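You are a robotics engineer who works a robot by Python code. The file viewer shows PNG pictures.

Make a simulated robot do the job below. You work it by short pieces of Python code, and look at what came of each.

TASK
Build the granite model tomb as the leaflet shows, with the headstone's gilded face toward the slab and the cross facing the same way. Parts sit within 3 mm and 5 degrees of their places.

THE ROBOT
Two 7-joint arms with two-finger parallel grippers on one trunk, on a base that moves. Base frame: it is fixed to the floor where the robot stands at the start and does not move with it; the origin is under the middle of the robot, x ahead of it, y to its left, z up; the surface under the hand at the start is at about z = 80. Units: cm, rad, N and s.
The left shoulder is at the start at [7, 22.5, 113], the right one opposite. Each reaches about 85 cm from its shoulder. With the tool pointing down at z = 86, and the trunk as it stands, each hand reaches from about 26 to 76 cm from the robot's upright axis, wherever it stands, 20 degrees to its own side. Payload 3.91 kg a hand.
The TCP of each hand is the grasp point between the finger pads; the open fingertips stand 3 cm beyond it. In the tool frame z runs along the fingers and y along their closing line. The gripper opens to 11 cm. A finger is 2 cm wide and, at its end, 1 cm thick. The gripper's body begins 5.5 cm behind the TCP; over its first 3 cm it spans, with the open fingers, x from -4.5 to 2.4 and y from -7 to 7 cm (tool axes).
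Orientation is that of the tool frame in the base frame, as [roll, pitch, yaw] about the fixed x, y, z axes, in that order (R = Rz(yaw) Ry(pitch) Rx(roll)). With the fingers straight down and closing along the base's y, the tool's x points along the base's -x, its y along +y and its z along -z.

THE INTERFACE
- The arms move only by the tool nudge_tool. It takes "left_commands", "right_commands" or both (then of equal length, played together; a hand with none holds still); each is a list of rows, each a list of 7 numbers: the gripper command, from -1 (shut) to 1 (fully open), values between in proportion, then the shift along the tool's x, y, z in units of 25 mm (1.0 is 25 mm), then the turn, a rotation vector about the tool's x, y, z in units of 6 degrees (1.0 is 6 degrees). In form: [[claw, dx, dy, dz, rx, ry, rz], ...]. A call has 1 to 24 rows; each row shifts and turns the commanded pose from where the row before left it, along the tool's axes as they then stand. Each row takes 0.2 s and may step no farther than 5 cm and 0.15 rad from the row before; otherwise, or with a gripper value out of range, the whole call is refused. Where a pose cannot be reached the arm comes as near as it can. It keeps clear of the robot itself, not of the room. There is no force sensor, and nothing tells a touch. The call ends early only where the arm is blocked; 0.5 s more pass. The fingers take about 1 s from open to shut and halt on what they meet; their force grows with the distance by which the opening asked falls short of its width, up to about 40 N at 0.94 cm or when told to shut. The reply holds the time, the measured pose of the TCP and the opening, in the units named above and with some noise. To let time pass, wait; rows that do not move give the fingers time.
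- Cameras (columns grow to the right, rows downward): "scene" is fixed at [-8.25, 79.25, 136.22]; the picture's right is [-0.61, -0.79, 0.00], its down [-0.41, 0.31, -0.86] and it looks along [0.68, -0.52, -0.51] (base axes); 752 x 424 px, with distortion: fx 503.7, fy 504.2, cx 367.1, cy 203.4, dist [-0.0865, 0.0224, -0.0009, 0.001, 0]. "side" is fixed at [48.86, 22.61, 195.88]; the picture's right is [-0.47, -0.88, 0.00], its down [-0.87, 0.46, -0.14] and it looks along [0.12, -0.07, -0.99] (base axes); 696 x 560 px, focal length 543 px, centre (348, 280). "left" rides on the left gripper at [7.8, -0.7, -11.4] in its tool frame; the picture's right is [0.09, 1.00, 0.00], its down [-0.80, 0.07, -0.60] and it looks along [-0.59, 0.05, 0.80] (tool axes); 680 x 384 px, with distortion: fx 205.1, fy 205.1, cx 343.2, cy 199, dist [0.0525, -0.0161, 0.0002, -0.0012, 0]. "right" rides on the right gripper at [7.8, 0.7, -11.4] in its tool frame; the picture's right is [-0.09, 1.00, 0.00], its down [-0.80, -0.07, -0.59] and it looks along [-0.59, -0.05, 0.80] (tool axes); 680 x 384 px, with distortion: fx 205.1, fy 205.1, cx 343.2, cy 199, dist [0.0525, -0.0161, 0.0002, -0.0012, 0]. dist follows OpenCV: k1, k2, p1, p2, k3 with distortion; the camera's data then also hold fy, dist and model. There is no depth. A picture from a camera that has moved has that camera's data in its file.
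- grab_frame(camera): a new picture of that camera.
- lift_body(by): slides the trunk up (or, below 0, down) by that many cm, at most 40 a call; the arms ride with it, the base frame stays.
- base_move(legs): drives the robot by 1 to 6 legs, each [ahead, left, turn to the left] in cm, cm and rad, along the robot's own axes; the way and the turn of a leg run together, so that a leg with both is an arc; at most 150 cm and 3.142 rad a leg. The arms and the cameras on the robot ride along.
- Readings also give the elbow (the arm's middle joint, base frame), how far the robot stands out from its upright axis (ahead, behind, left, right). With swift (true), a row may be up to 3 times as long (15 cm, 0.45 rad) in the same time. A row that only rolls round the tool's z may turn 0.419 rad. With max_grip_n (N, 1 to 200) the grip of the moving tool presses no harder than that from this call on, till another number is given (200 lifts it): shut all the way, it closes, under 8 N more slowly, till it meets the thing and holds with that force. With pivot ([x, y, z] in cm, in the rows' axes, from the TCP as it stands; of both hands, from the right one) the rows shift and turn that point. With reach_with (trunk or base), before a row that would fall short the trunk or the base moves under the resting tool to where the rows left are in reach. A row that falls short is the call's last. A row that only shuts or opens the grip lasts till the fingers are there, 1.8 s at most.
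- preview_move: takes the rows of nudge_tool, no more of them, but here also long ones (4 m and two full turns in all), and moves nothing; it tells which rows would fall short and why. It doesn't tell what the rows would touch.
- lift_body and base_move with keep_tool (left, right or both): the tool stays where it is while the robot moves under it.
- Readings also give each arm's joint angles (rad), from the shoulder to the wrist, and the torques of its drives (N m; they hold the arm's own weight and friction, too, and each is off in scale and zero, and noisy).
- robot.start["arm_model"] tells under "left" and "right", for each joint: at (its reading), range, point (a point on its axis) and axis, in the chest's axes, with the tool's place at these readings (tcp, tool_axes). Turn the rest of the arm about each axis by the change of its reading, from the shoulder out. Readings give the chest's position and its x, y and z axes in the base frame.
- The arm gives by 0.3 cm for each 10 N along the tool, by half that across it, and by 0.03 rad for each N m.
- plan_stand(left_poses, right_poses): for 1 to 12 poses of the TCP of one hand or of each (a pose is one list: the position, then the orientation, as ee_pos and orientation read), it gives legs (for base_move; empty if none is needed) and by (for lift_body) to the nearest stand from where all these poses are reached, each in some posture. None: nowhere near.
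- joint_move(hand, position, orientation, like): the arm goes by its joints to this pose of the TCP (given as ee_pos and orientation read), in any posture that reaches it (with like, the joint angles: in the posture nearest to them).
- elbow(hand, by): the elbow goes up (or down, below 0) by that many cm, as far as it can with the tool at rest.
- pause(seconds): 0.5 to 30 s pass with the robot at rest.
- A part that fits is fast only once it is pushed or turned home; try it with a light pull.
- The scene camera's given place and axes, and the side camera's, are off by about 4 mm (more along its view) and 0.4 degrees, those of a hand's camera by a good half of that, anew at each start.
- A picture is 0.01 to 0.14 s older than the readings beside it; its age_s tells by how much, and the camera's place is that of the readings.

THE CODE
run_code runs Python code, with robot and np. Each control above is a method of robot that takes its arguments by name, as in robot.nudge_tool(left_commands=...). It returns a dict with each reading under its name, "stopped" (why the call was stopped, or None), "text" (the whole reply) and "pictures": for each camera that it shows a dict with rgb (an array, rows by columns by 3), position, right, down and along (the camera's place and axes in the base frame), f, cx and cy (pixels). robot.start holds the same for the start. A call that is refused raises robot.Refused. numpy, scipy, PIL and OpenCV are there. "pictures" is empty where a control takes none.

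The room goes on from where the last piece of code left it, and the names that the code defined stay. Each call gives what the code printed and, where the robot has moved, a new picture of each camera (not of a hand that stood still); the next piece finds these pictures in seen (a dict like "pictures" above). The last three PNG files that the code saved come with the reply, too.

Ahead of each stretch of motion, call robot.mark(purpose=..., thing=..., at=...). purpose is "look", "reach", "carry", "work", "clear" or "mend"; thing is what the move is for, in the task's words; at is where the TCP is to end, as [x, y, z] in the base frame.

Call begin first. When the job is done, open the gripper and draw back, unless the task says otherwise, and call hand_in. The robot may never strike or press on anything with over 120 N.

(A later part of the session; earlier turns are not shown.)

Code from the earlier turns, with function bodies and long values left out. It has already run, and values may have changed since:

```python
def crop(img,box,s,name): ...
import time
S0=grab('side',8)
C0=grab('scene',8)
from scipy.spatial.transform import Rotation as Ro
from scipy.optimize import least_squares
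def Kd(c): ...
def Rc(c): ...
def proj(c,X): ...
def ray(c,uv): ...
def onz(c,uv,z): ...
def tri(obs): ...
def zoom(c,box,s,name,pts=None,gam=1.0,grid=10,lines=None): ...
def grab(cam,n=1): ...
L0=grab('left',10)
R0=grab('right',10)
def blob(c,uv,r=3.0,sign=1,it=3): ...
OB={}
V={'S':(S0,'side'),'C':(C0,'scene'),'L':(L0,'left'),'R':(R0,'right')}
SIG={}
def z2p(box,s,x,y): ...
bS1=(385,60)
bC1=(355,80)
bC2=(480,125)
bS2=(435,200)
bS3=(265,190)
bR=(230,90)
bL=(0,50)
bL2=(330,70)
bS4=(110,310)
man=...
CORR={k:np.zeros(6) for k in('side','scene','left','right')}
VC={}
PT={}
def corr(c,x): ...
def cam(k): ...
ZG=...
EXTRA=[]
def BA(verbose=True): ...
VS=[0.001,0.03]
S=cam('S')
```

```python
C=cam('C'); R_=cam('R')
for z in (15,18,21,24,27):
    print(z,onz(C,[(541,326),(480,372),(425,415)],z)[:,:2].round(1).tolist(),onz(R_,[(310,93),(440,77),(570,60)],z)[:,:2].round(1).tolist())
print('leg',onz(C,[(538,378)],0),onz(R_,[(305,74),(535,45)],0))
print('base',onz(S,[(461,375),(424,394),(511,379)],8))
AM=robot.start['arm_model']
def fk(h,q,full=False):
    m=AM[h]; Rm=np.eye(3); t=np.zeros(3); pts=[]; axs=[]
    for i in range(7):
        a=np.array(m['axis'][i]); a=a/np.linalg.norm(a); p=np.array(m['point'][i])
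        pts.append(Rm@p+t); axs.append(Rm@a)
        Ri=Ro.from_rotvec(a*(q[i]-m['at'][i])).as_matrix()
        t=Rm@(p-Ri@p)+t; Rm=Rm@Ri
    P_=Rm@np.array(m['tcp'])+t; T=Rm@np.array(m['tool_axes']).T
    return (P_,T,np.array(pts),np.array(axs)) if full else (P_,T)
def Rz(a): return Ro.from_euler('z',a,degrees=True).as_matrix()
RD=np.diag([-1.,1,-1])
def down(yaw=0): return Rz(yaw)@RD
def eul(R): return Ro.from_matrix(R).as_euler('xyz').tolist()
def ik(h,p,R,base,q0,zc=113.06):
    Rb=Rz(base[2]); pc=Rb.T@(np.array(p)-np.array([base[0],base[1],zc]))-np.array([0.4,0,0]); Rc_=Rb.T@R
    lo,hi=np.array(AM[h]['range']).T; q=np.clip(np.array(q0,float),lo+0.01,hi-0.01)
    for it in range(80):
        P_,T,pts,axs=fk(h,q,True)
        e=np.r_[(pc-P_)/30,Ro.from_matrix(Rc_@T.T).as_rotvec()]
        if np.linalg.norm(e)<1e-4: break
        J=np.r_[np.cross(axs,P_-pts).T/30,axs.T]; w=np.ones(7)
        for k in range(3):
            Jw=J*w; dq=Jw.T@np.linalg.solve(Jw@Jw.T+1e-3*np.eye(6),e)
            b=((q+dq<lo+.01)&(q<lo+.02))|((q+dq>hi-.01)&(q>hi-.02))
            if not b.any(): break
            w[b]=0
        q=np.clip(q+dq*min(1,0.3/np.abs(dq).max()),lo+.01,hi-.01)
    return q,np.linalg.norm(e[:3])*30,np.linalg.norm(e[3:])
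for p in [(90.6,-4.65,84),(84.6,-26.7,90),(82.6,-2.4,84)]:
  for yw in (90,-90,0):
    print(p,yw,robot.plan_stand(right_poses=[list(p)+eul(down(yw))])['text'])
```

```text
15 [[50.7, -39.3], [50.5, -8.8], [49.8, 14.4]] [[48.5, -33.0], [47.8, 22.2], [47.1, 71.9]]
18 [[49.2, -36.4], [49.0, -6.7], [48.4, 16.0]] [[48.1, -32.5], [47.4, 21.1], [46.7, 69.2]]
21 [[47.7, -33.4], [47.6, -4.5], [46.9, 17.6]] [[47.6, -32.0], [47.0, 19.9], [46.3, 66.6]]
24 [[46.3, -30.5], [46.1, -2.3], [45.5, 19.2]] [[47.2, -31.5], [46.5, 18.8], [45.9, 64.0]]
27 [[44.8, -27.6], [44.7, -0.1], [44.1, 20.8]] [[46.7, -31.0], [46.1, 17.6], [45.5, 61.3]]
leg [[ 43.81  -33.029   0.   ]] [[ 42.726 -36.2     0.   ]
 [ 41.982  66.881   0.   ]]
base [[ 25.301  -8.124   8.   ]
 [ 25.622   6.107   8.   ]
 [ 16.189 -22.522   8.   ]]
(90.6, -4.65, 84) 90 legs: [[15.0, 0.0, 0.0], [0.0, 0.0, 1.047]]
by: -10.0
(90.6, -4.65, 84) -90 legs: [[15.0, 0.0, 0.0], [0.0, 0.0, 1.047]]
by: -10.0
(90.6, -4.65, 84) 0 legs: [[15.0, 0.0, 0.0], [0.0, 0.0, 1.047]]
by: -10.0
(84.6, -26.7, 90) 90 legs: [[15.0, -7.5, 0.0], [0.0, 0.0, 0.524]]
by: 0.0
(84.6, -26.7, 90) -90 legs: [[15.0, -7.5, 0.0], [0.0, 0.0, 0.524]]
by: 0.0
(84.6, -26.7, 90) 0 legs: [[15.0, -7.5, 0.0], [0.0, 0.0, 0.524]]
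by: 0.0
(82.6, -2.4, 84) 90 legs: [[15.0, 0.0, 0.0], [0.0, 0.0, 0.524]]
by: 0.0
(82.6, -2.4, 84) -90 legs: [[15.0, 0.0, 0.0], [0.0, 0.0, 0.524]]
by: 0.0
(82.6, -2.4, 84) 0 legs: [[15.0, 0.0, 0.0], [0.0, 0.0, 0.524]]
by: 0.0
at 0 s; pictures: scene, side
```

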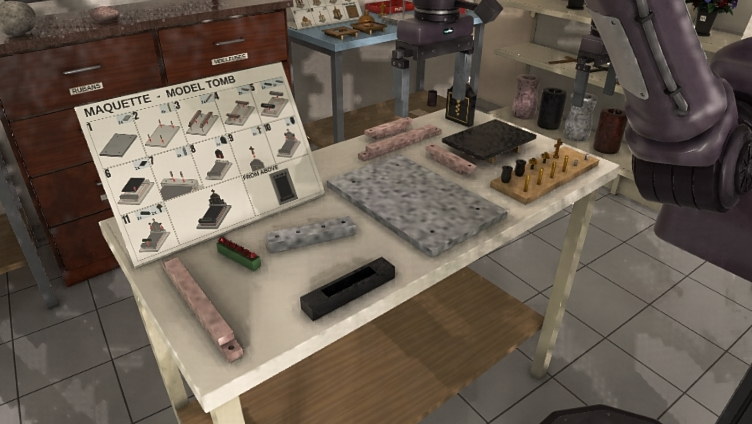

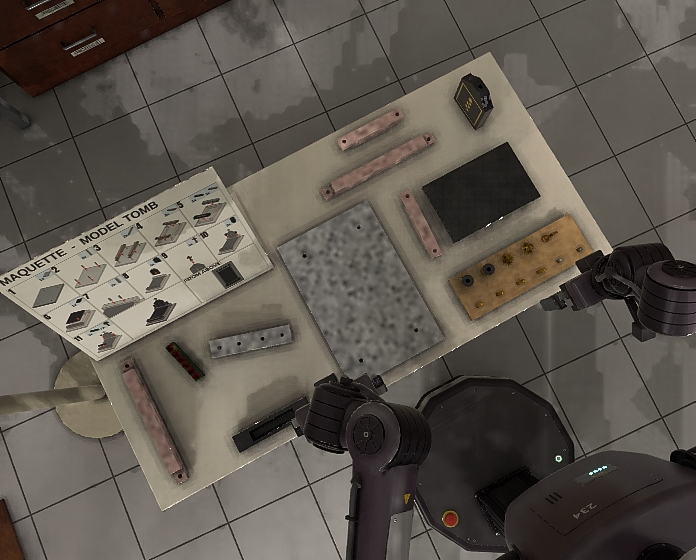

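```python
QR=robot.start['right_joint angles']; QL=robot.start['left_joint angles']
poses={'right':{'pin1':((45.6,-6.2,86.5),0),'dw2':((46,-31.3,84.5),0),'hNR':((47.1,7.7,87),0),'hNL':((47,21,87),20),'hFL':((72.2,21.2,87),30),
 'k2':((82.6,-2.4,83.5),90),'k2p':((59.7,7.9,85),0),'s1':((66.6,-4,83.5),0),'s1p':((47,14.3,85),90),'s2':((90.6,-4.65,83.5),90),'s2p':((72.2,14.6,85),90),
 'hs':((84.6,-26.8,90),0),'hsp':((72.2,14.6,97),90),'hsup':((84.6,-26.8,103),0),'vL':((72.2,21.2,93),90),'cr':((72.2,14.6,104),90),'slab':((74.5,-18.5,85.5),180),'slabp':((59.6,6.6,87),90)},
 'left':{'k1':((56.2,64.5,83.5),0),'k1p':((59.6,21,85),0),'pl':((61.2,39.4,83.5),-106),'plp':((72.2,14.6,88),-90),'pt':((44,43,83.5),-90),'ptp':((47,14.3,88),-90),'slab':((58.5,-18.5,85.5),0),'slabp':((59.6,22.4,87),-90),'gr':((64,53.5,83.5),15)}}
def test(base,zc=113.06,vb=False):
    bad=[]
    for h in poses:
        for n,(p,y) in poses[h].items():
            q=np.array(QR if h=='right' else QL); Rb=Rz(base[2])
            P0,T0=fk(h,q); P0=Rb@(P0+[0.4,0,0])+[base[0],base[1],zc]
            for s in np.linspace(0.2,1,5):
                q,e,a=ik(h,P0+(np.array(p)-P0)*s,down(base[2]+(y-base[2])*s),base,q,zc)
            if e>0.1 or a>0.01: bad.append((h[0],n,round(e,1),round(a,2)))
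            if vb: print(h,n,q,round(e,2),round(a,3))
    return bad
for b in [(16,14,0),(16,8,10),(16,4,15),(16,0,20),(16,8,20),(16,0,30)]:
    print(b,test(b))
```

```text
(16, 14, 0) [('r', 'hNR', np.float64(3.9), np.float64(0.15)), ('r', 'hNL', np.float64(1.3), np.float64(0.05)), ('r', 's2', np.float64(5.0), np.float64(0.12)), ('r', 'hs', np.float64(3.5), np.float64(0.09)), ('r', 'hsup', np.float64(3.4), np.float64(0.11)), ('l', 'k1p', np.float64(3.9), np.float64(0.1)), ('l', 'plp', np.float64(10.3), np.float64(0.26)), ('l', 'ptp', np.float64(5.7), np.float64(0.15)), ('l', 'slab', np.float64(29.7), np.float64(0.65)), ('l', 'slabp', np.float64(2.6), np.float64(0.07))]
(16, 8, 10) [('r', 'pin1', np.float64(2.9), np.float64(0.09)), ('r', 'dw2', np.float64(22.0), np.float64(0.09)), ('r', 'hNR', np.float64(6.1), np.float64(0.23)), ('r', 'hNL', np.float64(2.7), np.float64(0.11)), ('r', 'k2p', np.float64(1.2), np.float64(0.05)), ('r', 's2', np.float64(3.2), np.float64(0.08)), ('r', 'hsup', np.float64(1.4), np.float64(0.06)), ('l', 'k1p', np.float64(5.2), np.float64(0.13)), ('l', 'plp', np.float64(12.5), np.float64(0.31)), ('l', 'ptp', np.float64(5.4), np.float64(0.14)), ('l', 'slab', np.float64(29.7), np.float64(0.64)), ('l', 'slabp', np.float64(4.1), np.float64(0.11))]
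(16, 4, 15) [('r', 'pin1', np.float64(4.4), np.float64(0.14)), ('r', 'dw2', np.float64(21.7), np.float64(0.1)), ('r', 'hNR', np.float64(7.2), np.float64(0.28)), ('r', 'hNL', np.float64(3.1), np.float64(0.12)), ('r', 'k2p', np.float64(2.2), np.float64(0.08)), ('r', 's2', np.float64(1.9), np.float64(0.05)), ('r', 'hsup', np.float64(0.9), np.float64(0.05)), ('l', 'k1p', np.float64(5.6), np.float64(0.14)), ('l', 'pl', np.float64(0.3), np.float64(0.01)), ('l', 'plp', np.float64(13.3), np.float64(0.32)), ('l', 'ptp', np.float64(4.8), np.float64(0.13)), ('l', 'slab', np.float64(29.0), np.float64(0.63)), ('l', 'slabp', np.float64(4.5), np.float64(0.12)), ('l', 'gr', np.float64(0.7), np.float64(0.02))]
code10:34: RuntimeWarning: divide by zero encountered in scalar divide
  q=np.clip(q+dq*min(1,0.3/np.abs(dq).max()),lo+.01,hi-.01)
(16, 0, 20) [('r', 'pin1', np.float64(5.8), np.float64(0.19)), ('r', 'dw2', np.float64(21.3), np.float64(0.13)), ('r', 'hNR', np.float64(8.1), np.float64(0.32)), ('r', 'hNL', np.float64(3.4), np.float64(0.13)), ('r', 'k2p', np.float64(3.0), np.float64(0.12)), ('r', 's2', np.float64(1.3), np.float64(0.03)), ('r', 'hsup', np.float64(0.9), np.float64(0.04)), ('l', 'k1', np.float64(0.9), np.float64(0.02)), ('l', 'k1p', np.float64(6.2), np.float64(0.16)), ('l', 'pl', np.float64(2.0), np.float64(0.05)), ('l', 'plp', np.float64(14.2), np.float64(0.34)), ('l', 'ptp', np.float64(4.3), np.float64(0.11)), ('l', 'slab', np.float64(28.2), np.float64(0.62)), ('l', 'slabp', np.float64(5.1), np.float64(0.14)), ('l', 'gr', np.float64(3.2), np.float64(0.08))]
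(16, 8, 20) [('r', 'pin1', np.float64(4.8), np.float64(0.1)), ('r', 'dw2', np.float64(27.3), np.float64(0.18)), ('r', 'hNR', np.float64(6.9), np.float64(0.26)), ('r', 'hNL', np.float64(4.2), np.float64(0.17)), ('r', 'k2p', np.float64(2.2), np.float64(0.08)), ('r', 'hsup', np.float64(1.9), np.float64(0.09)), ('l', 'k1p', np.float64(9.8), np.float64(0.24)), ('l', 'pl', np.float64(3.8), np.float64(0.1)), ('l', 'plp', np.float64(18.0), np.float64(0.42)), ('l', 'ptp', np.float64(8.8), np.float64(0.22)), ('l', 'slab', np.float64(34.4), np.float64(0.68)), ('l', 'slabp', np.float64(8.6), np.float64(0.22)), ('l', 'gr', np.float64(3.1), np.float64(0.08))]
(16, 0, 30) [('r', 'pin1', np.float64(7.0), np.float64(0.18)), ('r', 'dw2', np.float64(1.2), np.float64(0.03)), ('r', 'hNR', np.float64(8.8), np.float64(0.34)), ('r', 'hNL', np.float64(5.0), np.float64(0.19)), ('r', 'k2p', np.float64(4.0), np.float64(0.16)), ('r', 'hsup', np.float64(4.7), np.float64(0.11)), ('l', 'k1', np.float64(5.2), np.float64(0.13)), ('l', 'k1p', np.float64(11.0), np.float64(0.26)), ('l', 'pl', np.float64(7.2), np.float64(0.18)), ('l', 'plp', np.float64(19.8), np.float64(0.48)), ('l', 'ptp', np.float64(7.9), np.float64(0.2)), ('l', 'slab', np.float64(32.6), np.float64(0.66)), ('l', 'slabp', np.float64(10.0), np.float64(0.25)), ('l', 'gr', np.float64(8.3), np.float64(0.2))]
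at 0 s; pictures: none, as the robot has not moved
```

```python
for h in('right','left'):
    P_,T,pts,axs=fk(h,np.zeros(7),True); print(h,'zero',P_,'\n',pts.round(1),'\n',axs.round(2))
# vectorised FK/IK
def rotm(a,th):
    K=np.array([[0,-a[2],a[1]],[a[2],0,-a[0]],[-a[1],a[0],0]])
    return np.eye(3)+np.sin(th)[:,None,None]*K+(1-np.cos(th))[:,None,None]*(K@K)
def fkv(h,Q):
    m=AM[h]; n=len(Q); Rm=np.tile(np.eye(3),(n,1,1)); t=np.zeros((n,3)); pts=[]; axs=[]
    for i in range(7):
        a=np.array(m['axis'][i]); a=a/np.linalg.norm(a); p=np.array(m['point'][i])
        pts.append(Rm@p+t); axs.append(Rm@a); Ri=rotm(a,Q[:,i]-m['at'][i])
        t=np.einsum('nij,nj->ni',Rm,p-Ri@p)+t; Rm=Rm@Ri
    u,s,vt=np.linalg.svd(np.array(m['tool_axes']).T)
    return Rm@np.array(m['tcp'])+t,Rm@(u@vt),np.stack(pts,1),np.stack(axs,1)
def ikv(h,pc,Rc_,Q,its=60,mg=0.02):
    lo,hi=np.array(AM[h]['range']).T; lo=lo+mg; hi=hi-mg; Q=np.clip(Q,lo,hi)
    for it in range(its):
        P_,T,pts,axs=fkv(h,Q)
        e=np.c_[(pc-P_)/30,Ro.from_matrix(Rc_@T.transpose(0,2,1)).as_rotvec()]
        J=np.concatenate([np.cross(axs,P_[:,None]-pts)/30,axs],2).transpose(0,2,1); w=np.ones_like(Q)
        for k in range(2):
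            Jw=J*w[:,None,:]; dq=np.einsum('nji,nj->ni',Jw,np.linalg.solve(Jw@Jw.transpose(0,2,1)+1e-3*np.eye(6),e[...,None])[...,0])
            w[((dq<0)&(Q<=lo+1e-6))|((dq>0)&(Q>=hi-1e-6))]=0
        Q=np.clip(Q+dq*np.minimum(1,0.4/(np.abs(dq).max(1)+1e-9))[:,None],lo,hi)
    return Q,np.linalg.norm(e,axis=1),pts
rng=np.random.default_rng(0)
def sols(h,p,R,base=(0,0,0),zc=113.06,n=150):
    Rb=Rz(base[2]); pc=Rb.T@(np.array(p)-np.array([base[0],base[1],zc]))-np.array([0.4,0,0])
    lo,hi=np.array(AM[h]['range']).T
    Q,e,pts=ikv(h,pc,Rb.T@R,rng.uniform(lo,hi,(n,7)))
    ok=e<2e-3; return Q[ok],pts[ok]
for p,y in [((45.6,-6.2,86.5),0),((47,21,87),0),((60,8,85),0),((60,8,85),90)]:
    Q,pts=sols('right',p,down(y),(16,8,10))
    print(p,y,len(Q))
    for i in np.argsort(Q[:,0])[::max(1,len(Q)//10)]: print('  ',Q[i].round(2),pts[i,3].round(0))
```

```text
right zero [  6.892 -22.51  -84.963] 
 [[  6.6 -15.5   0. ]
 [  6.6 -22.5   0. ]
 [  6.7 -22.5  -9. ]
 [  8.7 -22.5 -30. ]
 [  6.8 -22.5 -58.5]
 [  6.8 -22.5 -66. ]
 [  6.9 -22.5 -71.5]] 
 [[ 0. -1. -0.]
 [-1. -0. -0.]
 [ 0.  0. -1.]
 [-0. -1. -0.]
 [-1.  0. -0.]
 [-0. -1. -0.]
 [ 0.  0. -1.]]
left zero [  6.915  22.493 -84.932] 
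 [[  6.6  15.5   0. ]
 [  6.6  22.5   0. ]
 [  6.6  22.5  -8.9]
 [  8.7  22.5 -29.9]
 [  6.8  22.5 -58.4]
 [  6.9  22.5 -65.9]
 [  6.9  22.5 -71.4]] 
 [[ 0. -1. -0.]
 [ 1.  0.  0.]
 [-0. -0.  1.]
 [ 0. -1. -0.]
 [ 1.  0.  0.]
 [ 0. -1. -0.]
 [-0. -0.  1.]]
(45.6, -6.2, 86.5) 0 0
(47, 21, 87) 0 18
   [ 1.7   0.01 -1.67  1.83 -1.45  0.1  -2.72] [ 36. -21.   4.]
   [ 1.7   0.01 -1.67  1.83 -1.45  0.1  -2.72] [ 36. -21.   4.]
   [ 1.7   0.01 -1.67  1.83 -1.45  0.1  -2.72] [ 36. -21.   4.]
   [ 1.7   0.01 -1.67  1.83 -1.45  0.1  -2.72] [ 36. -21.   4.]
   [ 1.7   0.01 -1.67  1.83 -1.44  0.11 -2.71] [ 36. -21.   4.]
   [ 1.78 -0.   -1.73  1.84 -1.36  0.16 -2.69] [ 36. -21.   6.]
   [ 1.83 -0.01 -1.77  1.85 -1.3   0.19 -2.67] [ 36. -20.   7.]
   [ 2.02 -0.06 -1.92  1.89 -1.08  0.31 -2.59] [ 34. -19.  12.]
   [ 2.03 -0.06 -1.94  1.89 -1.05  0.32 -2.58] [ 34. -19.  13.]
   [ 2.04 -0.06 -1.94  1.9  -1.04  0.33 -2.58] [ 33. -19.  13.]
   [ 2.06 -0.07 -1.95  1.9  -1.03  0.33 -2.57] [ 33. -19.  13.]
   [ 2.07 -0.08 -1.97  1.9  -1.    0.34 -2.56] [ 33. -18.  14.]
   [ 2.21 -0.13 -2.07  1.93 -0.81  0.41 -2.48] [ 31. -17.  17.]
   [ 2.26 -0.16 -2.1   1.93 -0.74  0.43 -2.45] [ 30. -16.  18.]
   [ 2.56 -0.36 -2.31  1.97 -0.23  0.52 -2.22] [ 23. -11.  22.]
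   [ 2.59 -0.38 -2.33  1.97 -0.19  0.53 -2.19] [ 22. -10.  23.]
   [ 2.59 -0.38 -2.33  1.97 -0.19  0.53 -2.19] [ 22. -10.  23.]
   [ 2.59 -0.38 -2.33  1.97 -0.19  0.53 -2.19] [ 22. -10.  23.]
(60, 8, 85) 0 13
   [ 2.14  0.27 -2.32  1.91 -0.86  0.34 -2.98] [ 32. -29.  15.]
   [ 2.14  0.27 -2.32  1.91 -0.86  0.34 -2.98] [ 32. -29.  15.]
   [ 2.14  0.27 -2.32  1.91 -0.86  0.34 -2.98] [ 32. -29.  15.]
   [ 2.14  0.27 -2.32  1.91 -0.86  0.34 -2.98] [ 32. -29.  15.]
   [ 2.14  0.27 -2.32  1.91 -0.86  0.34 -2.98] [ 32. -29.  15.]
   [ 2.15  0.26 -2.33  1.92 -0.85  0.35 -2.98] [ 32. -29.  15.]
   [ 2.15  0.26 -2.33  1.92 -0.85  0.35 -2.97] [ 32. -29.  15.]
   [ 2.16  0.25 -2.34  1.92 -0.83  0.35 -2.97] [ 32. -29.  15.]
   [ 2.26  0.16 -2.47  1.94 -0.65  0.41 -2.89] [ 31. -26.  18.]
   [ 2.28  0.13 -2.5   1.94 -0.61  0.42 -2.87] [ 30. -25.  18.]
   [ 2.29  0.11 -2.52  1.94 -0.58  0.42 -2.85] [ 30. -25.  19.]
   [ 2.31  0.09 -2.55  1.94 -0.54  0.43 -2.83] [ 30. -24.  19.]
   [ 2.31  0.09 -2.55  1.94 -0.53  0.43 -2.83] [ 30. -24.  19.]
(60, 8, 85) 90 29
   [ 1.65  0.48 -1.73  1.82 -1.44  0.05  1.52] [ 34. -35.   2.]
   [ 1.66  0.48 -1.74  1.83 -1.43  0.05  1.52] [ 34. -35.   2.]
   [ 1.67  0.48 -1.75  1.83 -1.42  0.06  1.52] [ 34. -35.   2.]
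   [ 1.67  0.48 -1.75  1.83 -1.42  0.06  1.52] [ 34. -35.   3.]
   [ 1.68  0.47 -1.76  1.83 -1.41  0.06  1.52] [ 34. -34.   3.]
   [ 1.69  0.47 -1.77  1.83 -1.41  0.07  1.53] [ 34. -34.   3.]
   [ 1.69  0.47 -1.78  1.83 -1.4   0.07  1.53] [ 34. -34.   3.]
   [ 1.74  0.46 -1.83  1.84 -1.36  0.1   1.54] [ 34. -34.   4.]
   [ 1.75  0.46 -1.84  1.84 -1.35  0.11  1.54] [ 34. -34.   4.]
   [ 1.78  0.45 -1.88  1.85 -1.31  0.13  1.55] [ 34. -34.   5.]
   [ 1.9   0.41 -2.02  1.87 -1.18  0.2   1.6 ] [ 34. -33.   8.]
   [ 2.08  0.32 -2.24  1.9  -0.96  0.31  1.69] [ 33. -30.  13.]
   [ 2.15  0.26 -2.33  1.92 -0.84  0.35  1.74] [ 32. -29.  15.]
   [ 2.31  0.1  -2.53  1.94 -0.55  0.43  1.87] [ 30. -24.  19.]
   [ 2.31  0.09 -2.55  1.94 -0.53  0.43  1.88] [ 30. -24.  19.]
at 0 s; pictures: none, as the robot has not moved
```

```python
import copy
def wsmap(h,dz,xs,ys,n=24,tilt=None):
    G=np.array([(x,y,dz) for x in xs for y in ys],float); lo,hi=np.array(AM[h]['range']).T
    old=AM[h]['range'][6]; AM[h]['range'][6]=[-20,20]
    Q0=rng.uniform(lo,hi,(len(G)*n,7)); Q,e,pts=ikv(h,np.repeat(G,n,0)-[0.4,0,0],down(0),Q0,its=45)
    AM[h]['range'][6]=old
    mg=np.minimum(Q-lo,hi-Q)[:,:6].min(1); mg[e>3e-3]=-1
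    return mg.reshape(len(xs),len(ys),n).max(2)
xs=np.arange(20,80,5); ys=np.arange(-55,40,7.5)
t=time.time()
for dz in(-17,-27,-40):
    M=wsmap('right',dz,xs,ys); print('dz',dz,time.time()-t); print('   ',' '.join('%4d'%y for y in ys))
    for x,row in zip(xs,M): print('%3d'%x,' '.join('   .' if v<0 else '%4.2f'%v for v in row))
```

```text
dz -17 1.7176337242126465
     -55  -47  -40  -32  -25  -17  -10   -2    5   12   20   27   35
 20 0.28 0.17    .    .    .    .    . 0.02 0.18 0.18    .    .    .
 25 0.47 0.13 0.06    .    .    .    . 0.04 0.05 0.22    .    .    .
 30 0.43 0.30 0.19 0.05    .    . 0.07 0.25 0.39 0.10    .    .    .
 35 0.53 0.13 0.28 0.17 0.16 0.17 0.25 0.35 0.46 0.20    .    .    .
 40 0.12 0.14 0.20 0.13 0.20 0.08 0.37 0.28 0.40 0.06    .    .    .
 45 0.23 0.38 0.17 0.25 0.15 0.24 0.22 0.35 0.32 0.17    .    .    .
 50 0.17 0.25 0.23 0.19 0.18 0.26 0.17    . 0.19 0.08    .    .    .
 55 0.21 0.34 0.25 0.12 0.21 0.05 0.10 0.34    .    .    .    .    .
 60 0.03 0.04 0.02 0.24 0.21 0.05 0.25 0.08 0.02    .    .    .    .
 65    . 0.19    . 0.07 0.05 0.07 0.04 0.03 0.03    .    .    .    .
 70    .    . 0.22 0.17 0.16 0.18 0.20 0.09    .    .    .    .    .
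 75    .    .    .    .    .    .    .    .    .    .    .    .    .
dz -27 3.1716933250427246
     -55  -47  -40  -32  -25  -17  -10   -2    5   12   20   27   35
 20 0.41 0.21    .    .    .    .    . 0.06 0.02 0.09    .    .    .
 25 0.50 0.26 0.10    .    .    .    . 0.15 0.35 0.09    .    .    .
 30 0.47 0.37 0.22 0.10 0.04 0.05 0.08 0.28 0.40 0.02    .    .    .
 35 0.31 0.31 0.37 0.26 0.20 0.21 0.22 0.41 0.37 0.22    .    .    .
 40 0.41 0.28 0.22 0.40 0.25 0.32 0.38 0.32 0.37 0.21    .    .    .
 45 0.43 0.43 0.38 0.32 0.22 0.17 0.30 0.35 0.09 0.11    .    .    .
 50 0.34 0.41 0.26 0.18 0.10 0.31 0.24 0.31 0.09 0.07    .    .    .
 55 0.33 0.36 0.20 0.19 0.19 0.31 0.34 0.20 0.23    .    .    .    .
 60 0.35 0.24 0.14 0.24 0.08 0.22 0.22 0.09 0.06    .    .    .    .
 65    . 0.31 0.27 0.10 0.23 0.12 0.16 0.13 0.04    .    .    .    .
 70    .    . 0.26 0.31 0.31 0.29 0.25    .    .    .    .    .    .
 75    .    .    .    .    .    .    .    .    .    .    .    .    .
dz -40 5.054674386978149
     -55  -47  -40  -32  -25  -17  -10   -2    5   12   20   27   35
 20 0.60 0.41 0.24 0.11 0.03 0.06 0.15 0.19 0.24 0.13 0.17    .    .
 25 0.51 0.48 0.32 0.20 0.16 0.15 0.19 0.37 0.21 0.14 0.13    .    .
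 30 0.58 0.57 0.43 0.27 0.27 0.19 0.17 0.31 0.31 0.15 0.08    .    .
 35 0.47 0.47 0.29 0.38 0.18 0.20 0.22 0.38 0.35 0.18 0.02    .    .
 40 0.37 0.36 0.32 0.13 0.33 0.23 0.23 0.21 0.31 0.16    .    .    .
 45 0.40 0.23 0.20 0.40 0.29 0.33 0.28 0.37 0.25 0.08    .    .    .
 50 0.39 0.36 0.27 0.40 0.33 0.32 0.42 0.29 0.27 0.03    .    .    .
 55 0.49 0.35 0.32 0.40 0.21 0.31 0.31 0.38 0.10    .    .    .    .
 60 0.33 0.49 0.39 0.32 0.29 0.31 0.36 0.26 0.10    .    .    .    .
 65    .    . 0.51 0.53 0.50 0.32 0.24 0.18    .    .    .    .    .
 70    .    .    .    .    .    .    .    .    .    .    .    .    .
 75    .    .    .    .    .    .    .    .    .    .    .    .    .
at 0 s; pictures: none, as the robot has not moved
```

```python
def R_of(o): return Ro.from_euler('xyz',o).as_matrix()
CMD={h:[np.array(robot.start[h+'_ee_pos'],float),R_of(robot.start[h+'_orientation'])] for h in('left','right')}
GR={'left':1.0,'right':1.0}
def rowto(p0,R0,p1,R1,g):
    return [float(g)]+(R0.T@(p1-p0)/2.5).tolist()+(np.degrees(Ro.from_matrix(R0.T@R1).as_rotvec())/6).tolist()
def virt(p,R,b,cur=(0,0,0,0)):
    Rb=Rz(b[2]); pc=Rb.T@(np.array(p,float)-[b[0],b[1],b[3]])
    return Rz(cur[2])@pc+[cur[0],cur[1],cur[3]],Rz(cur[2])@Rb.T@R
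def prev(h,seq,b=None,cur=(0,0,0,0),show=True):
    p0,R0=CMD[h]; rows=[]
    for p,y in seq:
        R=down(y) if np.isscalar(y) else y; p=np.array(p,float)
        if b is not None: p,R=virt(p,R,b,cur)
        rows.append(rowto(p0,R0,p,R,GR[h])); p0,R0=p,R
    r=robot.preview_move(**{h+'_commands':rows})
    if show: print(r['text'])
    return r
b=(10,8,10,6)
r=prev('right',[((45.6,-6.2,95),90),((45.6,-6.2,86.5),90),((45.6,-6.2,93),90),((72.2,21.2,93),90),((72.2,21.2,86.5),90),((72.2,21.2,93),90),((45.8,-21.3,93),90),((45.8,-21.3,86.5),90),((47,21,93),90),((47,21,86.5),90)],b)
print(r.keys())
```

```text
right hand would fall short: row 4, 5, 6, 7, 8 (row 4: joint 3 at its end (1 is at the shoulder); short by 0.6 cm and 0.0 rad; another posture of the arm reaches the last pose; with reach_with the robot looks for a place from which the rows are in reach)
dict_keys(['stopped', 'text', 'right hand would fall short', 'pictures'])
at 0 s; pictures: scene, side
```

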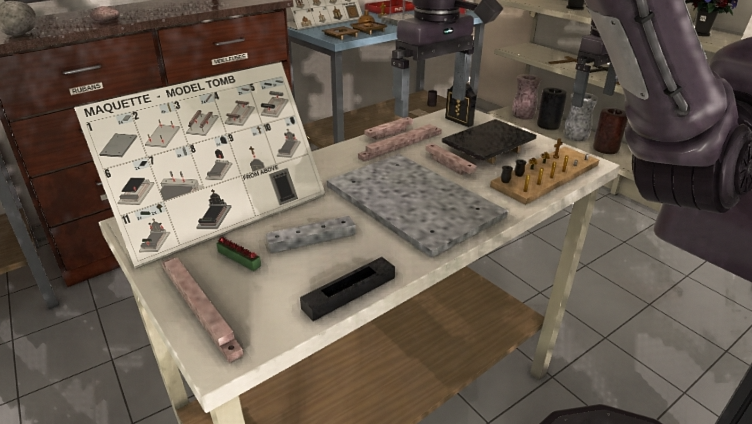

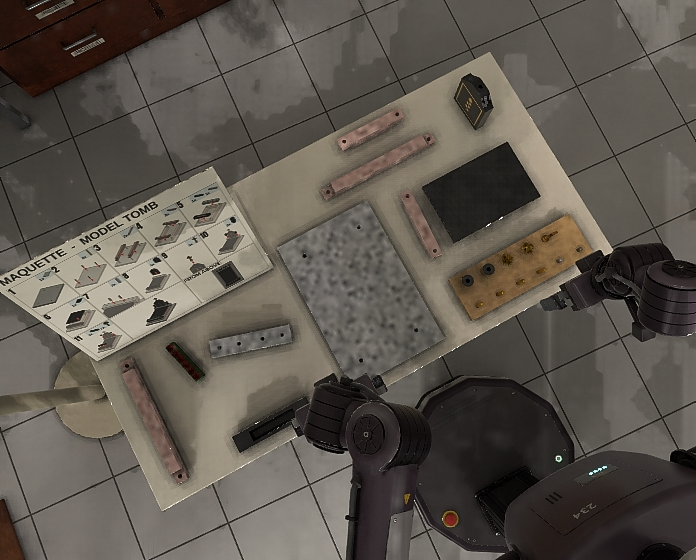

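```python
t=time.time()
def okp(h,seq,b=None,cur=(0,0,0,0)):
    r=prev(h,seq,b,cur,False); return 'would fall short' not in r['text'],r['text']
print(okp('right',[((45,-20,95),120)]),time.time()-t)
xs=np.arange(25,76,5); ys=[-45,-35,-25,-15,-5,0,5,10]
for z in(92,80):
    print('z',z,time.time()-t); print('   ',' '.join('%3d'%y for y in ys))
    for x in xs:
        print('%3d'%x,' '.join('  #' if okp('right',[((45,-20,z+6),120),((x,y,z),150)])[0] else '  .' for y in ys))
        if time.time()-t>200: break
```

```text
(True, 'every row is in reach') 0.15506815910339355
z 92 0.15515518188476562
    -45 -35 -25 -15  -5   0   5  10
 25   .   .   .   .   #   #   #   #
 30   .   .   .   #   #   #   #   #
 35   .   .   #   #   #   #   #   #
 40   .   #   #   #   #   #   #   #
 45   #   #   #   #   #   #   #   #
 50   #   #   #   #   #   #   #   #
 55   #   #   #   #   #   #   #   .
 60   #   #   #   #   #   #   #   .
 65   .   #   #   #   #   .   .   .
 70   .   .   .   .   .   .   .   .
 75   .   .   .   .   .   .   .   .
z 80 27.86926579475403
    -45 -35 -25 -15  -5   0   5  10
 25   #   #   .   #   #   #   #   #
 30   #   #   #   #   #   #   #   #
 35   #   #   #   #   #   #   #   #
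 40   #   #   #   #   #   #   #   #
 45   #   #   #   #   #   #   #   #
 50   #   #   #   #   #   #   #   #
 55   #   #   #   #   #   #   #   .
 60   #   #   #   #   #   #   #   .
 65   .   #   #   #   #   .   .   .
 70   .   .   .   .   .   .   .   .
 75   .   .   .   .   .   .   .   .
at 0 s; pictures: scene, side
```

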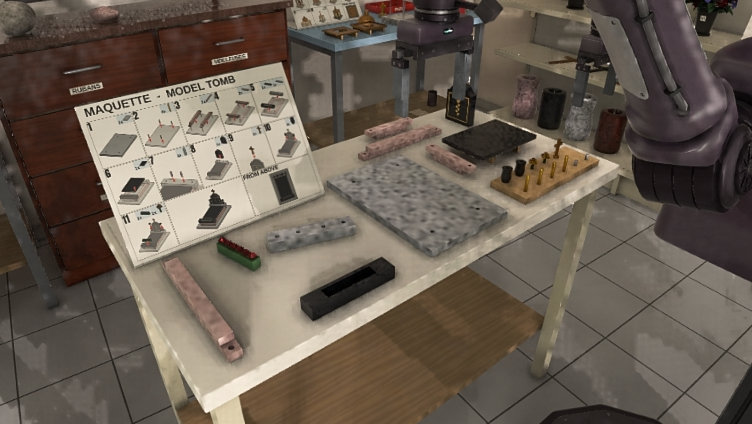

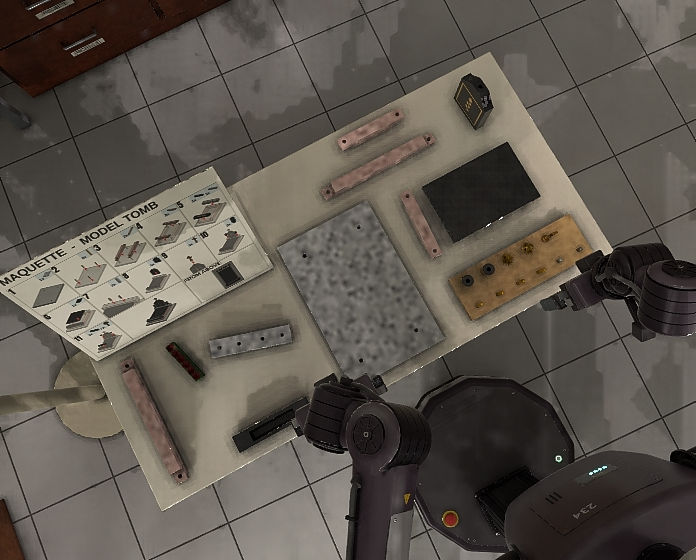

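```python
def pp(a,ya,za,b_,yb,zb,hz):
    return [((*a,hz),ya),((*a,za),ya),((*a,hz),ya),((*b_,hz),yb),((*b_,zb),yb),((*b_,hz),yb)]
pinsq=pp((45.6,-6.2),90,86.5,(72.2,21.2),90,86.5,91)+pp((45.7,-11.2),90,86.5,(72.3,8),90,86.5,92)+pp((45.7,-16.2),90,86.5,(46.9,21),90,86.5,92)+pp((45.8,-21.3),90,86.5,(47.1,7.7),90,86.5,92)
k2sq=pp((82.6,-2.4),90,83.5,(59.7,7.9),180,85,92)+pp((66.6,-4),180,83.5,(47,14.3),90,85,92)
s2sq=pp((90.6,-4.65),90,83.5,(72.2,14.6),90,85,91)
k1sq=pp((56.2,64.5),0,83.5,(59.6,21),0,85,92)
plsq=pp((61.2,39.4),-106,83.5,(72.2,14.6),-90,87,92)+pp((44,43),-90,83.5,(47,14.3),-90,87,92)
def short(tx): return 'ok' if 'every row' in tx else tx[tx.find('row'):][:75]
def chk(h,sq,b,cur=(0,0,0,0)):
    out=[]
    for i in range(0,len(sq),12): out.append(short(okp(h,sq[i:i+12],b,cur)[1]))
    return out
for b in [(13,6,12,8),(13,6,12,12),(15,6,12,12),(16,4,14,12),(17,2,16,12),(17,2,16,16),(17,0,20,16)]:
    print(b,'\n  pins',chk('right',pinsq,b),'\n  k2',chk('right',k2sq,b),'\n  k1',chk('left',k1sq,b),'\n  pl',chk('left',plsq,b))
```

```text
(13, 6, 12, 8) 
  pins ['ok', 'row 7, 8, 10, 11, 12 (row 7: joint 3, 4, 5 at its end (1 is at the shoulder'] 
  k2 ['ok'] 
  k1 ['row 2, 4, 5, 6 (row 2: joint 1, 2 at its end (1 is at the shoulder); short '] 
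  pl ['row 2, 3, 4, 5, 6, 7, 10, 11, 12 (row 2: joint 1, 2 at its end (1 is at the']
(13, 6, 12, 12) 
  pins ["row 5 (row 5: the arm would meet the robot's body; short by 0.9 cm and 0.0 ", 'ok'] 
  k2 ['ok'] 
  k1 ['row 2, 3, 4, 5, 6 (row 2: joint 1, 2 at its end (1 is at the shoulder); sho'] 
  pl ['row 1, 2, 3, 4, 5, 6, 7, 10, 11, 12 (row 1: joint 1, 2 at its end (1 is at ']
(15, 6, 12, 12) 
  pins ['ok', 'ok'] 
  k2 ['ok'] 
  k1 ['row 2, 4, 5, 6 (row 2: joint 1, 2 at its end (1 is at the shoulder); short '] 
  pl ['row 1, 2, 3, 4, 5, 6, 7, 10, 11, 12 (row 1: joint 1, 2 at its end (1 is at ']
(16, 4, 14, 12) 
  pins ['row 7, 9 (row 7: joint 4, 5 at its end (1 is at the shoulder); short by 1.1', 'row 1, 2, 3, 4, 7, 9, 10 (row 1: joint 4, 5 at its end (1 is at the shoulde'] 
  k2 ['ok'] 
  k1 ['row 2, 3, 4, 5, 6 (row 2: joint 1, 2 at its end (1 is at the shoulder); sho'] 
  pl ['row 1, 2, 3, 4, 5, 6, 7, 10, 11, 12 (row 1: joint 1, 2 at its end (1 is at ']
(17, 2, 16, 12) 
  pins ['row 7, 9 (row 7: joint 4, 5 at its end (1 is at the shoulder); short by 2.1', 'row 1, 2, 3, 4, 7, 8, 9, 10 (row 1: joint 4, 5 at its end (1 is at the shou'] 
  k2 ['ok'] 
  k1 ['row 2, 3, 4, 5, 6 (row 2: joint 1, 2 at its end (1 is at the shoulder); sho'] 
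  pl ['row 1, 2, 3, 4, 5, 6, 7, 10, 11, 12 (row 1: joint 1, 2 at its end (1 is at ']
(17, 2, 16, 16) 
  pins ['ok', 'row 1 (row 1: joint 4, 5 at its end (1 is at the shoulder); short by 10.7 c'] 
  k2 ['ok'] 
  k1 ['row 1, 2, 3, 4, 5, 6 (row 1: joint 1, 2 at its end (1 is at the shoulder); '] 
  pl ['row 1, 2, 3, 4, 5, 6, 7, 10, 11, 12 (row 1: joint 1, 2 at its end (1 is at ']
(17, 0, 20, 16) 
  pins ['ok', 'row 1, 2, 3, 7, 9, 10 (row 1: joint 4, 5 at its end (1 is at the shoulder);'] 
  k2 ['ok'] 
  k1 ['row 1, 2, 3, 4, 5, 6 (row 1: joint 1, 2 at its end (1 is at the shoulder); '] 
  pl ['row 1, 2, 3, 4, 5, 6, 7, 8, 10, 11, 12 (row 1: joint 1, 2 at its end (1 is ']
at 0 s; pictures: scene, side
```

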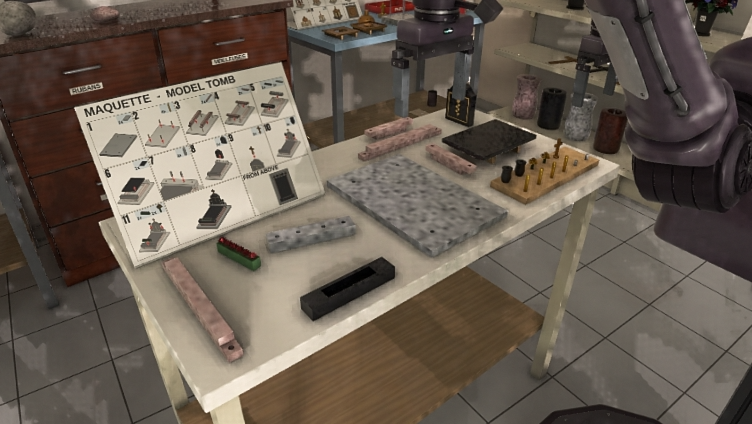

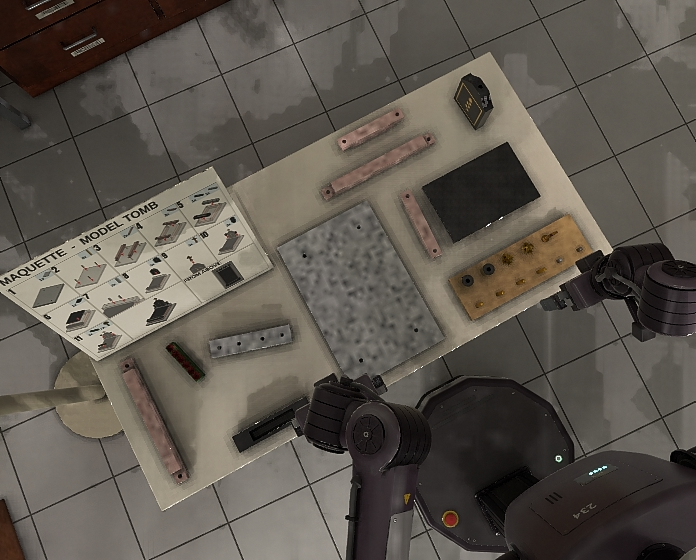

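```python
def showsols(h,p,y,b,n=400,k=8):
    Q,pts=sols(h,p,down(y),b[:3],113.06+b[3],n)
    lo,hi=np.array(AM[h]['range']).T; mg=np.minimum(Q-lo,hi-Q).min(1)
    print(h,p,y,len(Q)); used=[]
    for i in np.argsort(-mg):
        if all(np.abs(Q[i]-Q[j]).max()>0.7 for j in used):
            used.append(i); e=Rz(b[2])@pts[i,3]+[b[0],b[1],113+b[3]]
            print('   ',Q[i].round(2),'mg %.2f'%mg[i],'elbow',e.round(0))
            if len(used)>=k: break
b=(14,7,11,11)
showsols('left',(56.2,64.5,83.5),0,b); showsols('left',(59.6,21,85),0,b); showsols('left',(72.2,14.6,87),-90,b); showsols('left',(47,14.3,87),-90,b)
showsols('right',(45.8,-21.3,87),90,b); showsols('right',(72.2,21.2,87),90,b)
```

```text
left (56.2, 64.5, 83.5) 0 228
    [ 1.55  0.92 -2.15  1.03 -1.05  0.28  1.57] mg 0.42 elbow [ 31.  56. 123.]
    [ 0.59  0.32  0.66  0.97 -1.18 -1.72  0.27] mg 0.29 elbow [ 31.  44. 102.]
    [ 0.59  0.3   0.19  0.99  1.13 -1.72 -1.65] mg 0.29 elbow [ 32.  43. 101.]
    [ 0.45  0.25  0.45  1.22  0.06 -1.73 -0.76] mg 0.28 elbow [29. 41. 99.]
    [ 1.4   0.07  1.84  0.93  1.26  0.02 -2.79] mg 0.20 elbow [ 44.  40. 119.]
    [ 1.2   0.95 -1.44  0.91 -1.31 -0.06  1.32] mg 0.16 elbow [ 29.  57. 117.]
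    [1.74 0.25 2.52 1.14 0.67 0.52 2.96] mg 0.04 elbow [ 43.  44. 127.]
left (59.6, 21, 85) 0 149
    [ 1.6   0.25 -2.05  1.5  -1.1   0.06  2.64] mg 0.36 elbow [ 44.  42. 124.]
    [ 0.22 -0.09 -0.4   1.63  0.   -1.87  0.21] mg 0.14 elbow [25. 28. 95.]
    [ 0.34  0.03 -0.68  1.57  0.78 -1.92 -0.29] mg 0.09 elbow [28. 32. 96.]
    [ 0.22 -0.27 -0.11  1.57 -0.78 -1.92  0.73] mg 0.09 elbow [26. 24. 96.]
left (72.2, 14.6, 87) -90 144
    [ 1.07 -0.25 -0.41  0.43 -1.28 -1.32 -0.08] mg 0.15 elbow [ 43.  27. 112.]
    [ 1.57 -0.3  -2.31  0.64 -1.07  0.57  0.89] mg 0.11 elbow [ 46.  26. 123.]
    [ 0.73 -0.31 -0.25  0.89 -0.51 -1.69 -0.87] mg 0.09 elbow [ 38.  25. 104.]
    [ 0.69 -0.32 -0.39  0.94  0.19 -1.7  -1.45] mg 0.08 elbow [ 37.  24. 104.]
    [ 1.35 -0.38 -1.23  0.05 -1.37 -0.43  0.16] mg 0.02 elbow [ 45.  23. 119.]
left (47, 14.3, 87) -90 113
    [ 1.74  0.15 -2.12  1.95 -1.03 -0.02  1.56] mg 0.44 elbow [ 45.  39. 128.]
    [-0.04  0.04 -0.68  2.02  0.01 -1.96 -1.09] mg 0.04 elbow [17. 30. 94.]
right (45.8, -21.3, 87) 90 256
    [ 1.91  1.67 -2.37  2.34 -1.25 -0.34  0.81] mg 0.18 elbow [ 29. -43. 122.]
    [ 1.2   1.64 -1.7   2.34 -1.19 -0.32  0.83] mg 0.17 elbow [ 30. -43. 124.]
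    [ 0.41  1.66 -0.94  2.35 -1.13 -0.3   0.84] mg 0.17 elbow [ 31. -43. 125.]
    [-0.98  1.43  0.55  2.33 -1.3  -0.36  0.8 ] mg 0.17 elbow [ 29. -43. 121.]
    [-0.29  1.82 -0.33  2.36 -0.94 -0.24  0.9 ] mg 0.15 elbow [ 34. -42. 130.]
    [ 1.96 -0.27  2.43  2.37  0.77 -0.2   1.49] mg 0.13 elbow [ 51.  -2. 134.]
    [-0.51 -0.11  0.37  2.39  0.28 -1.88 -2.02] mg 0.12 elbow [ 12. -14.  97.]
    [-0.7   2.51 -0.31  2.39 -0.24 -0.13  1.13] mg 0.06 elbow [ 45. -29. 141.]
right (72.2, 21.2, 87) 90 144
    [ 1.15 -0.25 -0.49  0.3  -1.23 -1.2   0.26] mg 0.15 elbow [ 50.  -0. 114.]
    [ 0.76 -0.3  -0.24  0.84 -0.45 -1.66 -0.55] mg 0.10 elbow [ 44.  -1. 105.]
    [ 1.59 -0.32 -2.47  0.64 -0.94  0.7   1.37] mg 0.08 elbow [ 50.   2. 123.]
    [ 0.74 -0.33 -0.38  0.87  0.3  -1.67 -1.18] mg 0.07 elbow [ 43.   0. 104.]
    [ 1.36 -0.38  2.25  0.05  1.26  0.73 -2.82] mg 0.02 elbow [ 50.   1. 117.]
at 0 s; pictures: none, as the robot has not moved
```

```python
pinsq=[((45.6,-6.2,92),90),((45.6,-6.2,86.5),90),((45.6,-6.2,91),90),((72.2,21.2,91),90),((72.2,21.2,86.3),90),((72.2,21.2,90),90),((45.7,-11.2,90),90),((45.7,-11.2,86.5),90),((45.7,-11.2,92),90),((72.3,8,91),90),((72.3,8,86.3),90),((72.3,8,90),90),
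((45.7,-16.2,90),90),((45.7,-16.2,86.5),90),((45.7,-16.2,90),90),((46.9,21,91),90),((46.9,21,86.5),90),((46.9,21,90),90),((45.8,-21.3,90),90),((45.8,-21.3,86.5),90),((45.8,-21.3,90),90),((47.1,7.7,91),90),((47.1,7.7,86.5),90)]
for b in [(13,8,12,10),(13,8,14,10),(14,8,11,11),(14,7,13,12),(12,10,12,8),(13,10,10,9),(14,11,8,10),(12,8,15,10),(15,9,10,12)]:
    print(b,short(okp('right',pinsq,b)[1]),'|',chk('right',k2sq,b))
```

```text
(13, 8, 12, 10) ok | ['ok']
(13, 8, 14, 10) ok | ['ok']
(14, 8, 11, 11) ok | ['ok']
(14, 7, 13, 12) ok | ['ok']
(12, 10, 12, 8) ok | ['ok']
(13, 10, 10, 9) ok | ['ok']
(14, 11, 8, 10) ok | ['ok']
(12, 8, 15, 10) ok | ['ok']
(15, 9, 10, 12) ok | ['ok']
at 0 s; pictures: scene, side
```

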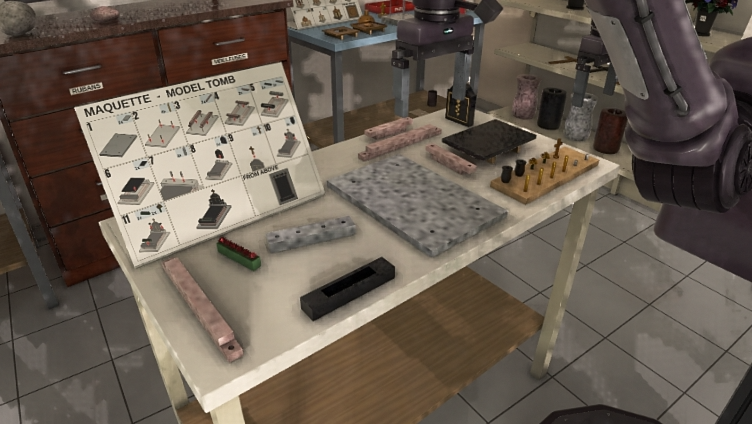

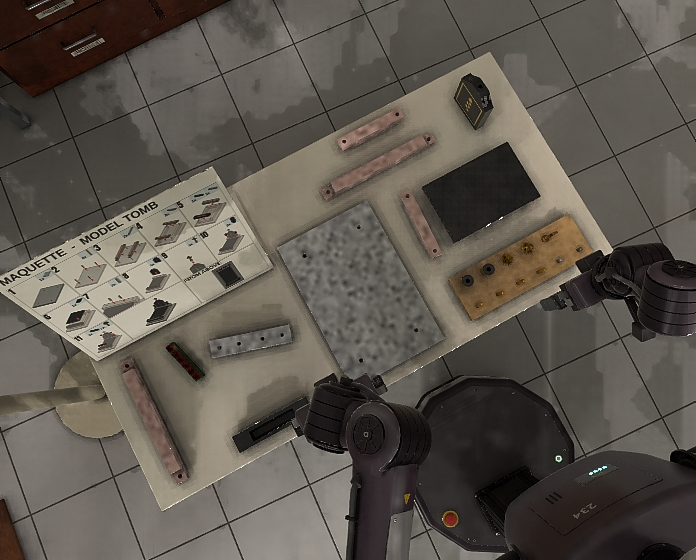

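```python
LAST={}
def keep(r,show=True):
    global LAST
    LAST={k:v for k,v in r.items() if k!='pictures'}
    if show: print(r['text'])
    return r
def leg(cur,tgt):
    d=Rz(-cur[2])[:2,:2]@(np.array(tgt[:2])-cur[:2]); th=np.radians(tgt[2]-cur[2])
    Vm=np.eye(2) if abs(th)<1e-6 else np.array([[np.sin(th),-(1-np.cos(th))],[1-np.cos(th),np.sin(th)]])/th
    return np.linalg.solve(Vm,d).tolist()+[float(th)]
robot.mark(purpose='reach',thing='first brass pin',at=[45.6,-6.2,86.5])
r=keep(robot.base_move(legs=[leg((0,0,0),(13.5,8.5,12))]))
print(list(r['pictures']))
V['L1']=(grab('left',4),'left'); V['R1']=(grab('right',4),'right')
def mount(c,r,h):
    R=R_of(r[h+'_orientation']); return R.T@(c['position']-np.array(r[h+'_ee_pos'])),np.degrees(Ro.from_matrix(Rc(c)@R).as_rotvec())
for h,k0,k1 in(('left','L','L1'),('right','R','R1')):
    print(mount(V[k0][0],robot.start,h),mount(V[k1][0],r,h))
r=keep(robot.lift_body(by=10,keep_tool='right'))
V['L2']=(grab('left',4),'left'); V['R2']=(grab('right',4),'right')
for h,k1 in(('left','L2'),('right','R2')): print(mount(V[k1][0],r,h),V[k1][0]['position'])
```

```text
clock: 2.0
left_ee_pos: [50.56, 44.06, 112.12]
left_orientation: [3.141, -0.002, -2.94]
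left_opening: 10.98
left_joint angles: [-0.26, 2.536, 0.6, 1.81, -1.417, 0.918, 2.321]
left_joint torques: [10.71, 4.22, 5.68, -5.38, -0.16, 0.11, 0.01]
left_elbow: [20.19, 49.18, 136.96]
right_ee_pos: [56.96, -0.16, 104.45]
right_orientation: [-3.14, -0.004, -2.938]
right_opening: 10.99
right_joint angles: [2.456, 0.719, -2.011, 2.032, -1.463, 0.651, 2.772]
right_joint torques: [11.45, -1.33, 5.99, -5.01, -0.15, -0.05, 0.01]
right_elbow: [43.74, -27.02, 130.81]
trunk travel left (down, up): [-62.5, 31.5]
robot x, y, heading: [13.29, 8.4, 0.203]
stands out: [48.8, 26.5, 46.8, 48.3]
chest position: [13.97, 8.83, 112.93]
chest axes: [[0.9796, 0.201, -0.0045], [-0.201, 0.9796, -0.0007], [0.0043, 0.0016, 1.0]]
[]
(array([  7.662,  -0.669, -11.583]), array([ 29.522,  27.053, -81.86 ])) (array([  7.803,  -0.751, -11.655]), array([ 29.349,  26.95 , -81.974]))
(array([  7.772,   0.528, -11.365]), array([ 27.587,  30.167, -91.564])) (array([  7.672,   0.627, -11.3  ]), array([ 27.636,  30.147, -91.568]))
clock: 4.2
left_ee_pos: [50.33, 44.04, 122.24]
left_orientation: [3.141, -0.001, -2.94]
left_opening: 10.98
left_joint angles: [-0.26, 2.534, 0.599, 1.812, -1.415, 0.916, 2.323]
left_joint torques: [10.26, 5.02, 5.2, -5.86, -0.12, 0.13, -0.07]
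left_elbow: [20.47, 49.49, 147.17]
right_ee_pos: [57.01, -0.28, 104.44]
right_orientation: [-3.14, -0.002, -2.938]
right_opening: 10.99
right_joint angles: [2.265, 0.749, -2.103, 2.122, -1.288, 0.401, 2.869]
right_joint torques: [11.81, -1.94, 6.3, -3.93, -0.03, -0.02, 0.0]
right_elbow: [46.67, -27.22, 136.9]
trunk travel left (down, up): [-72.5, 21.5]
robot x, y, heading: [13.29, 8.4, 0.203]
stands out: [48.7, 26.5, 46.7, 49.2]
chest position: [13.9, 8.72, 123.08]
chest axes: [[0.9796, 0.2009, -0.0035], [-0.2009, 0.9796, -0.0002], [0.0034, 0.0009, 1.0]]
(array([  7.614,  -0.736, -11.413]), array([ 29.333,  26.966, -81.769])) [ 43.03  41.79 133.66]
(array([  7.648,   0.535, -11.356]), array([ 27.653,  30.184, -91.612])) [ 49.43  -1.28 115.81]
at 4 s; pictures: scene, right, left, side
```

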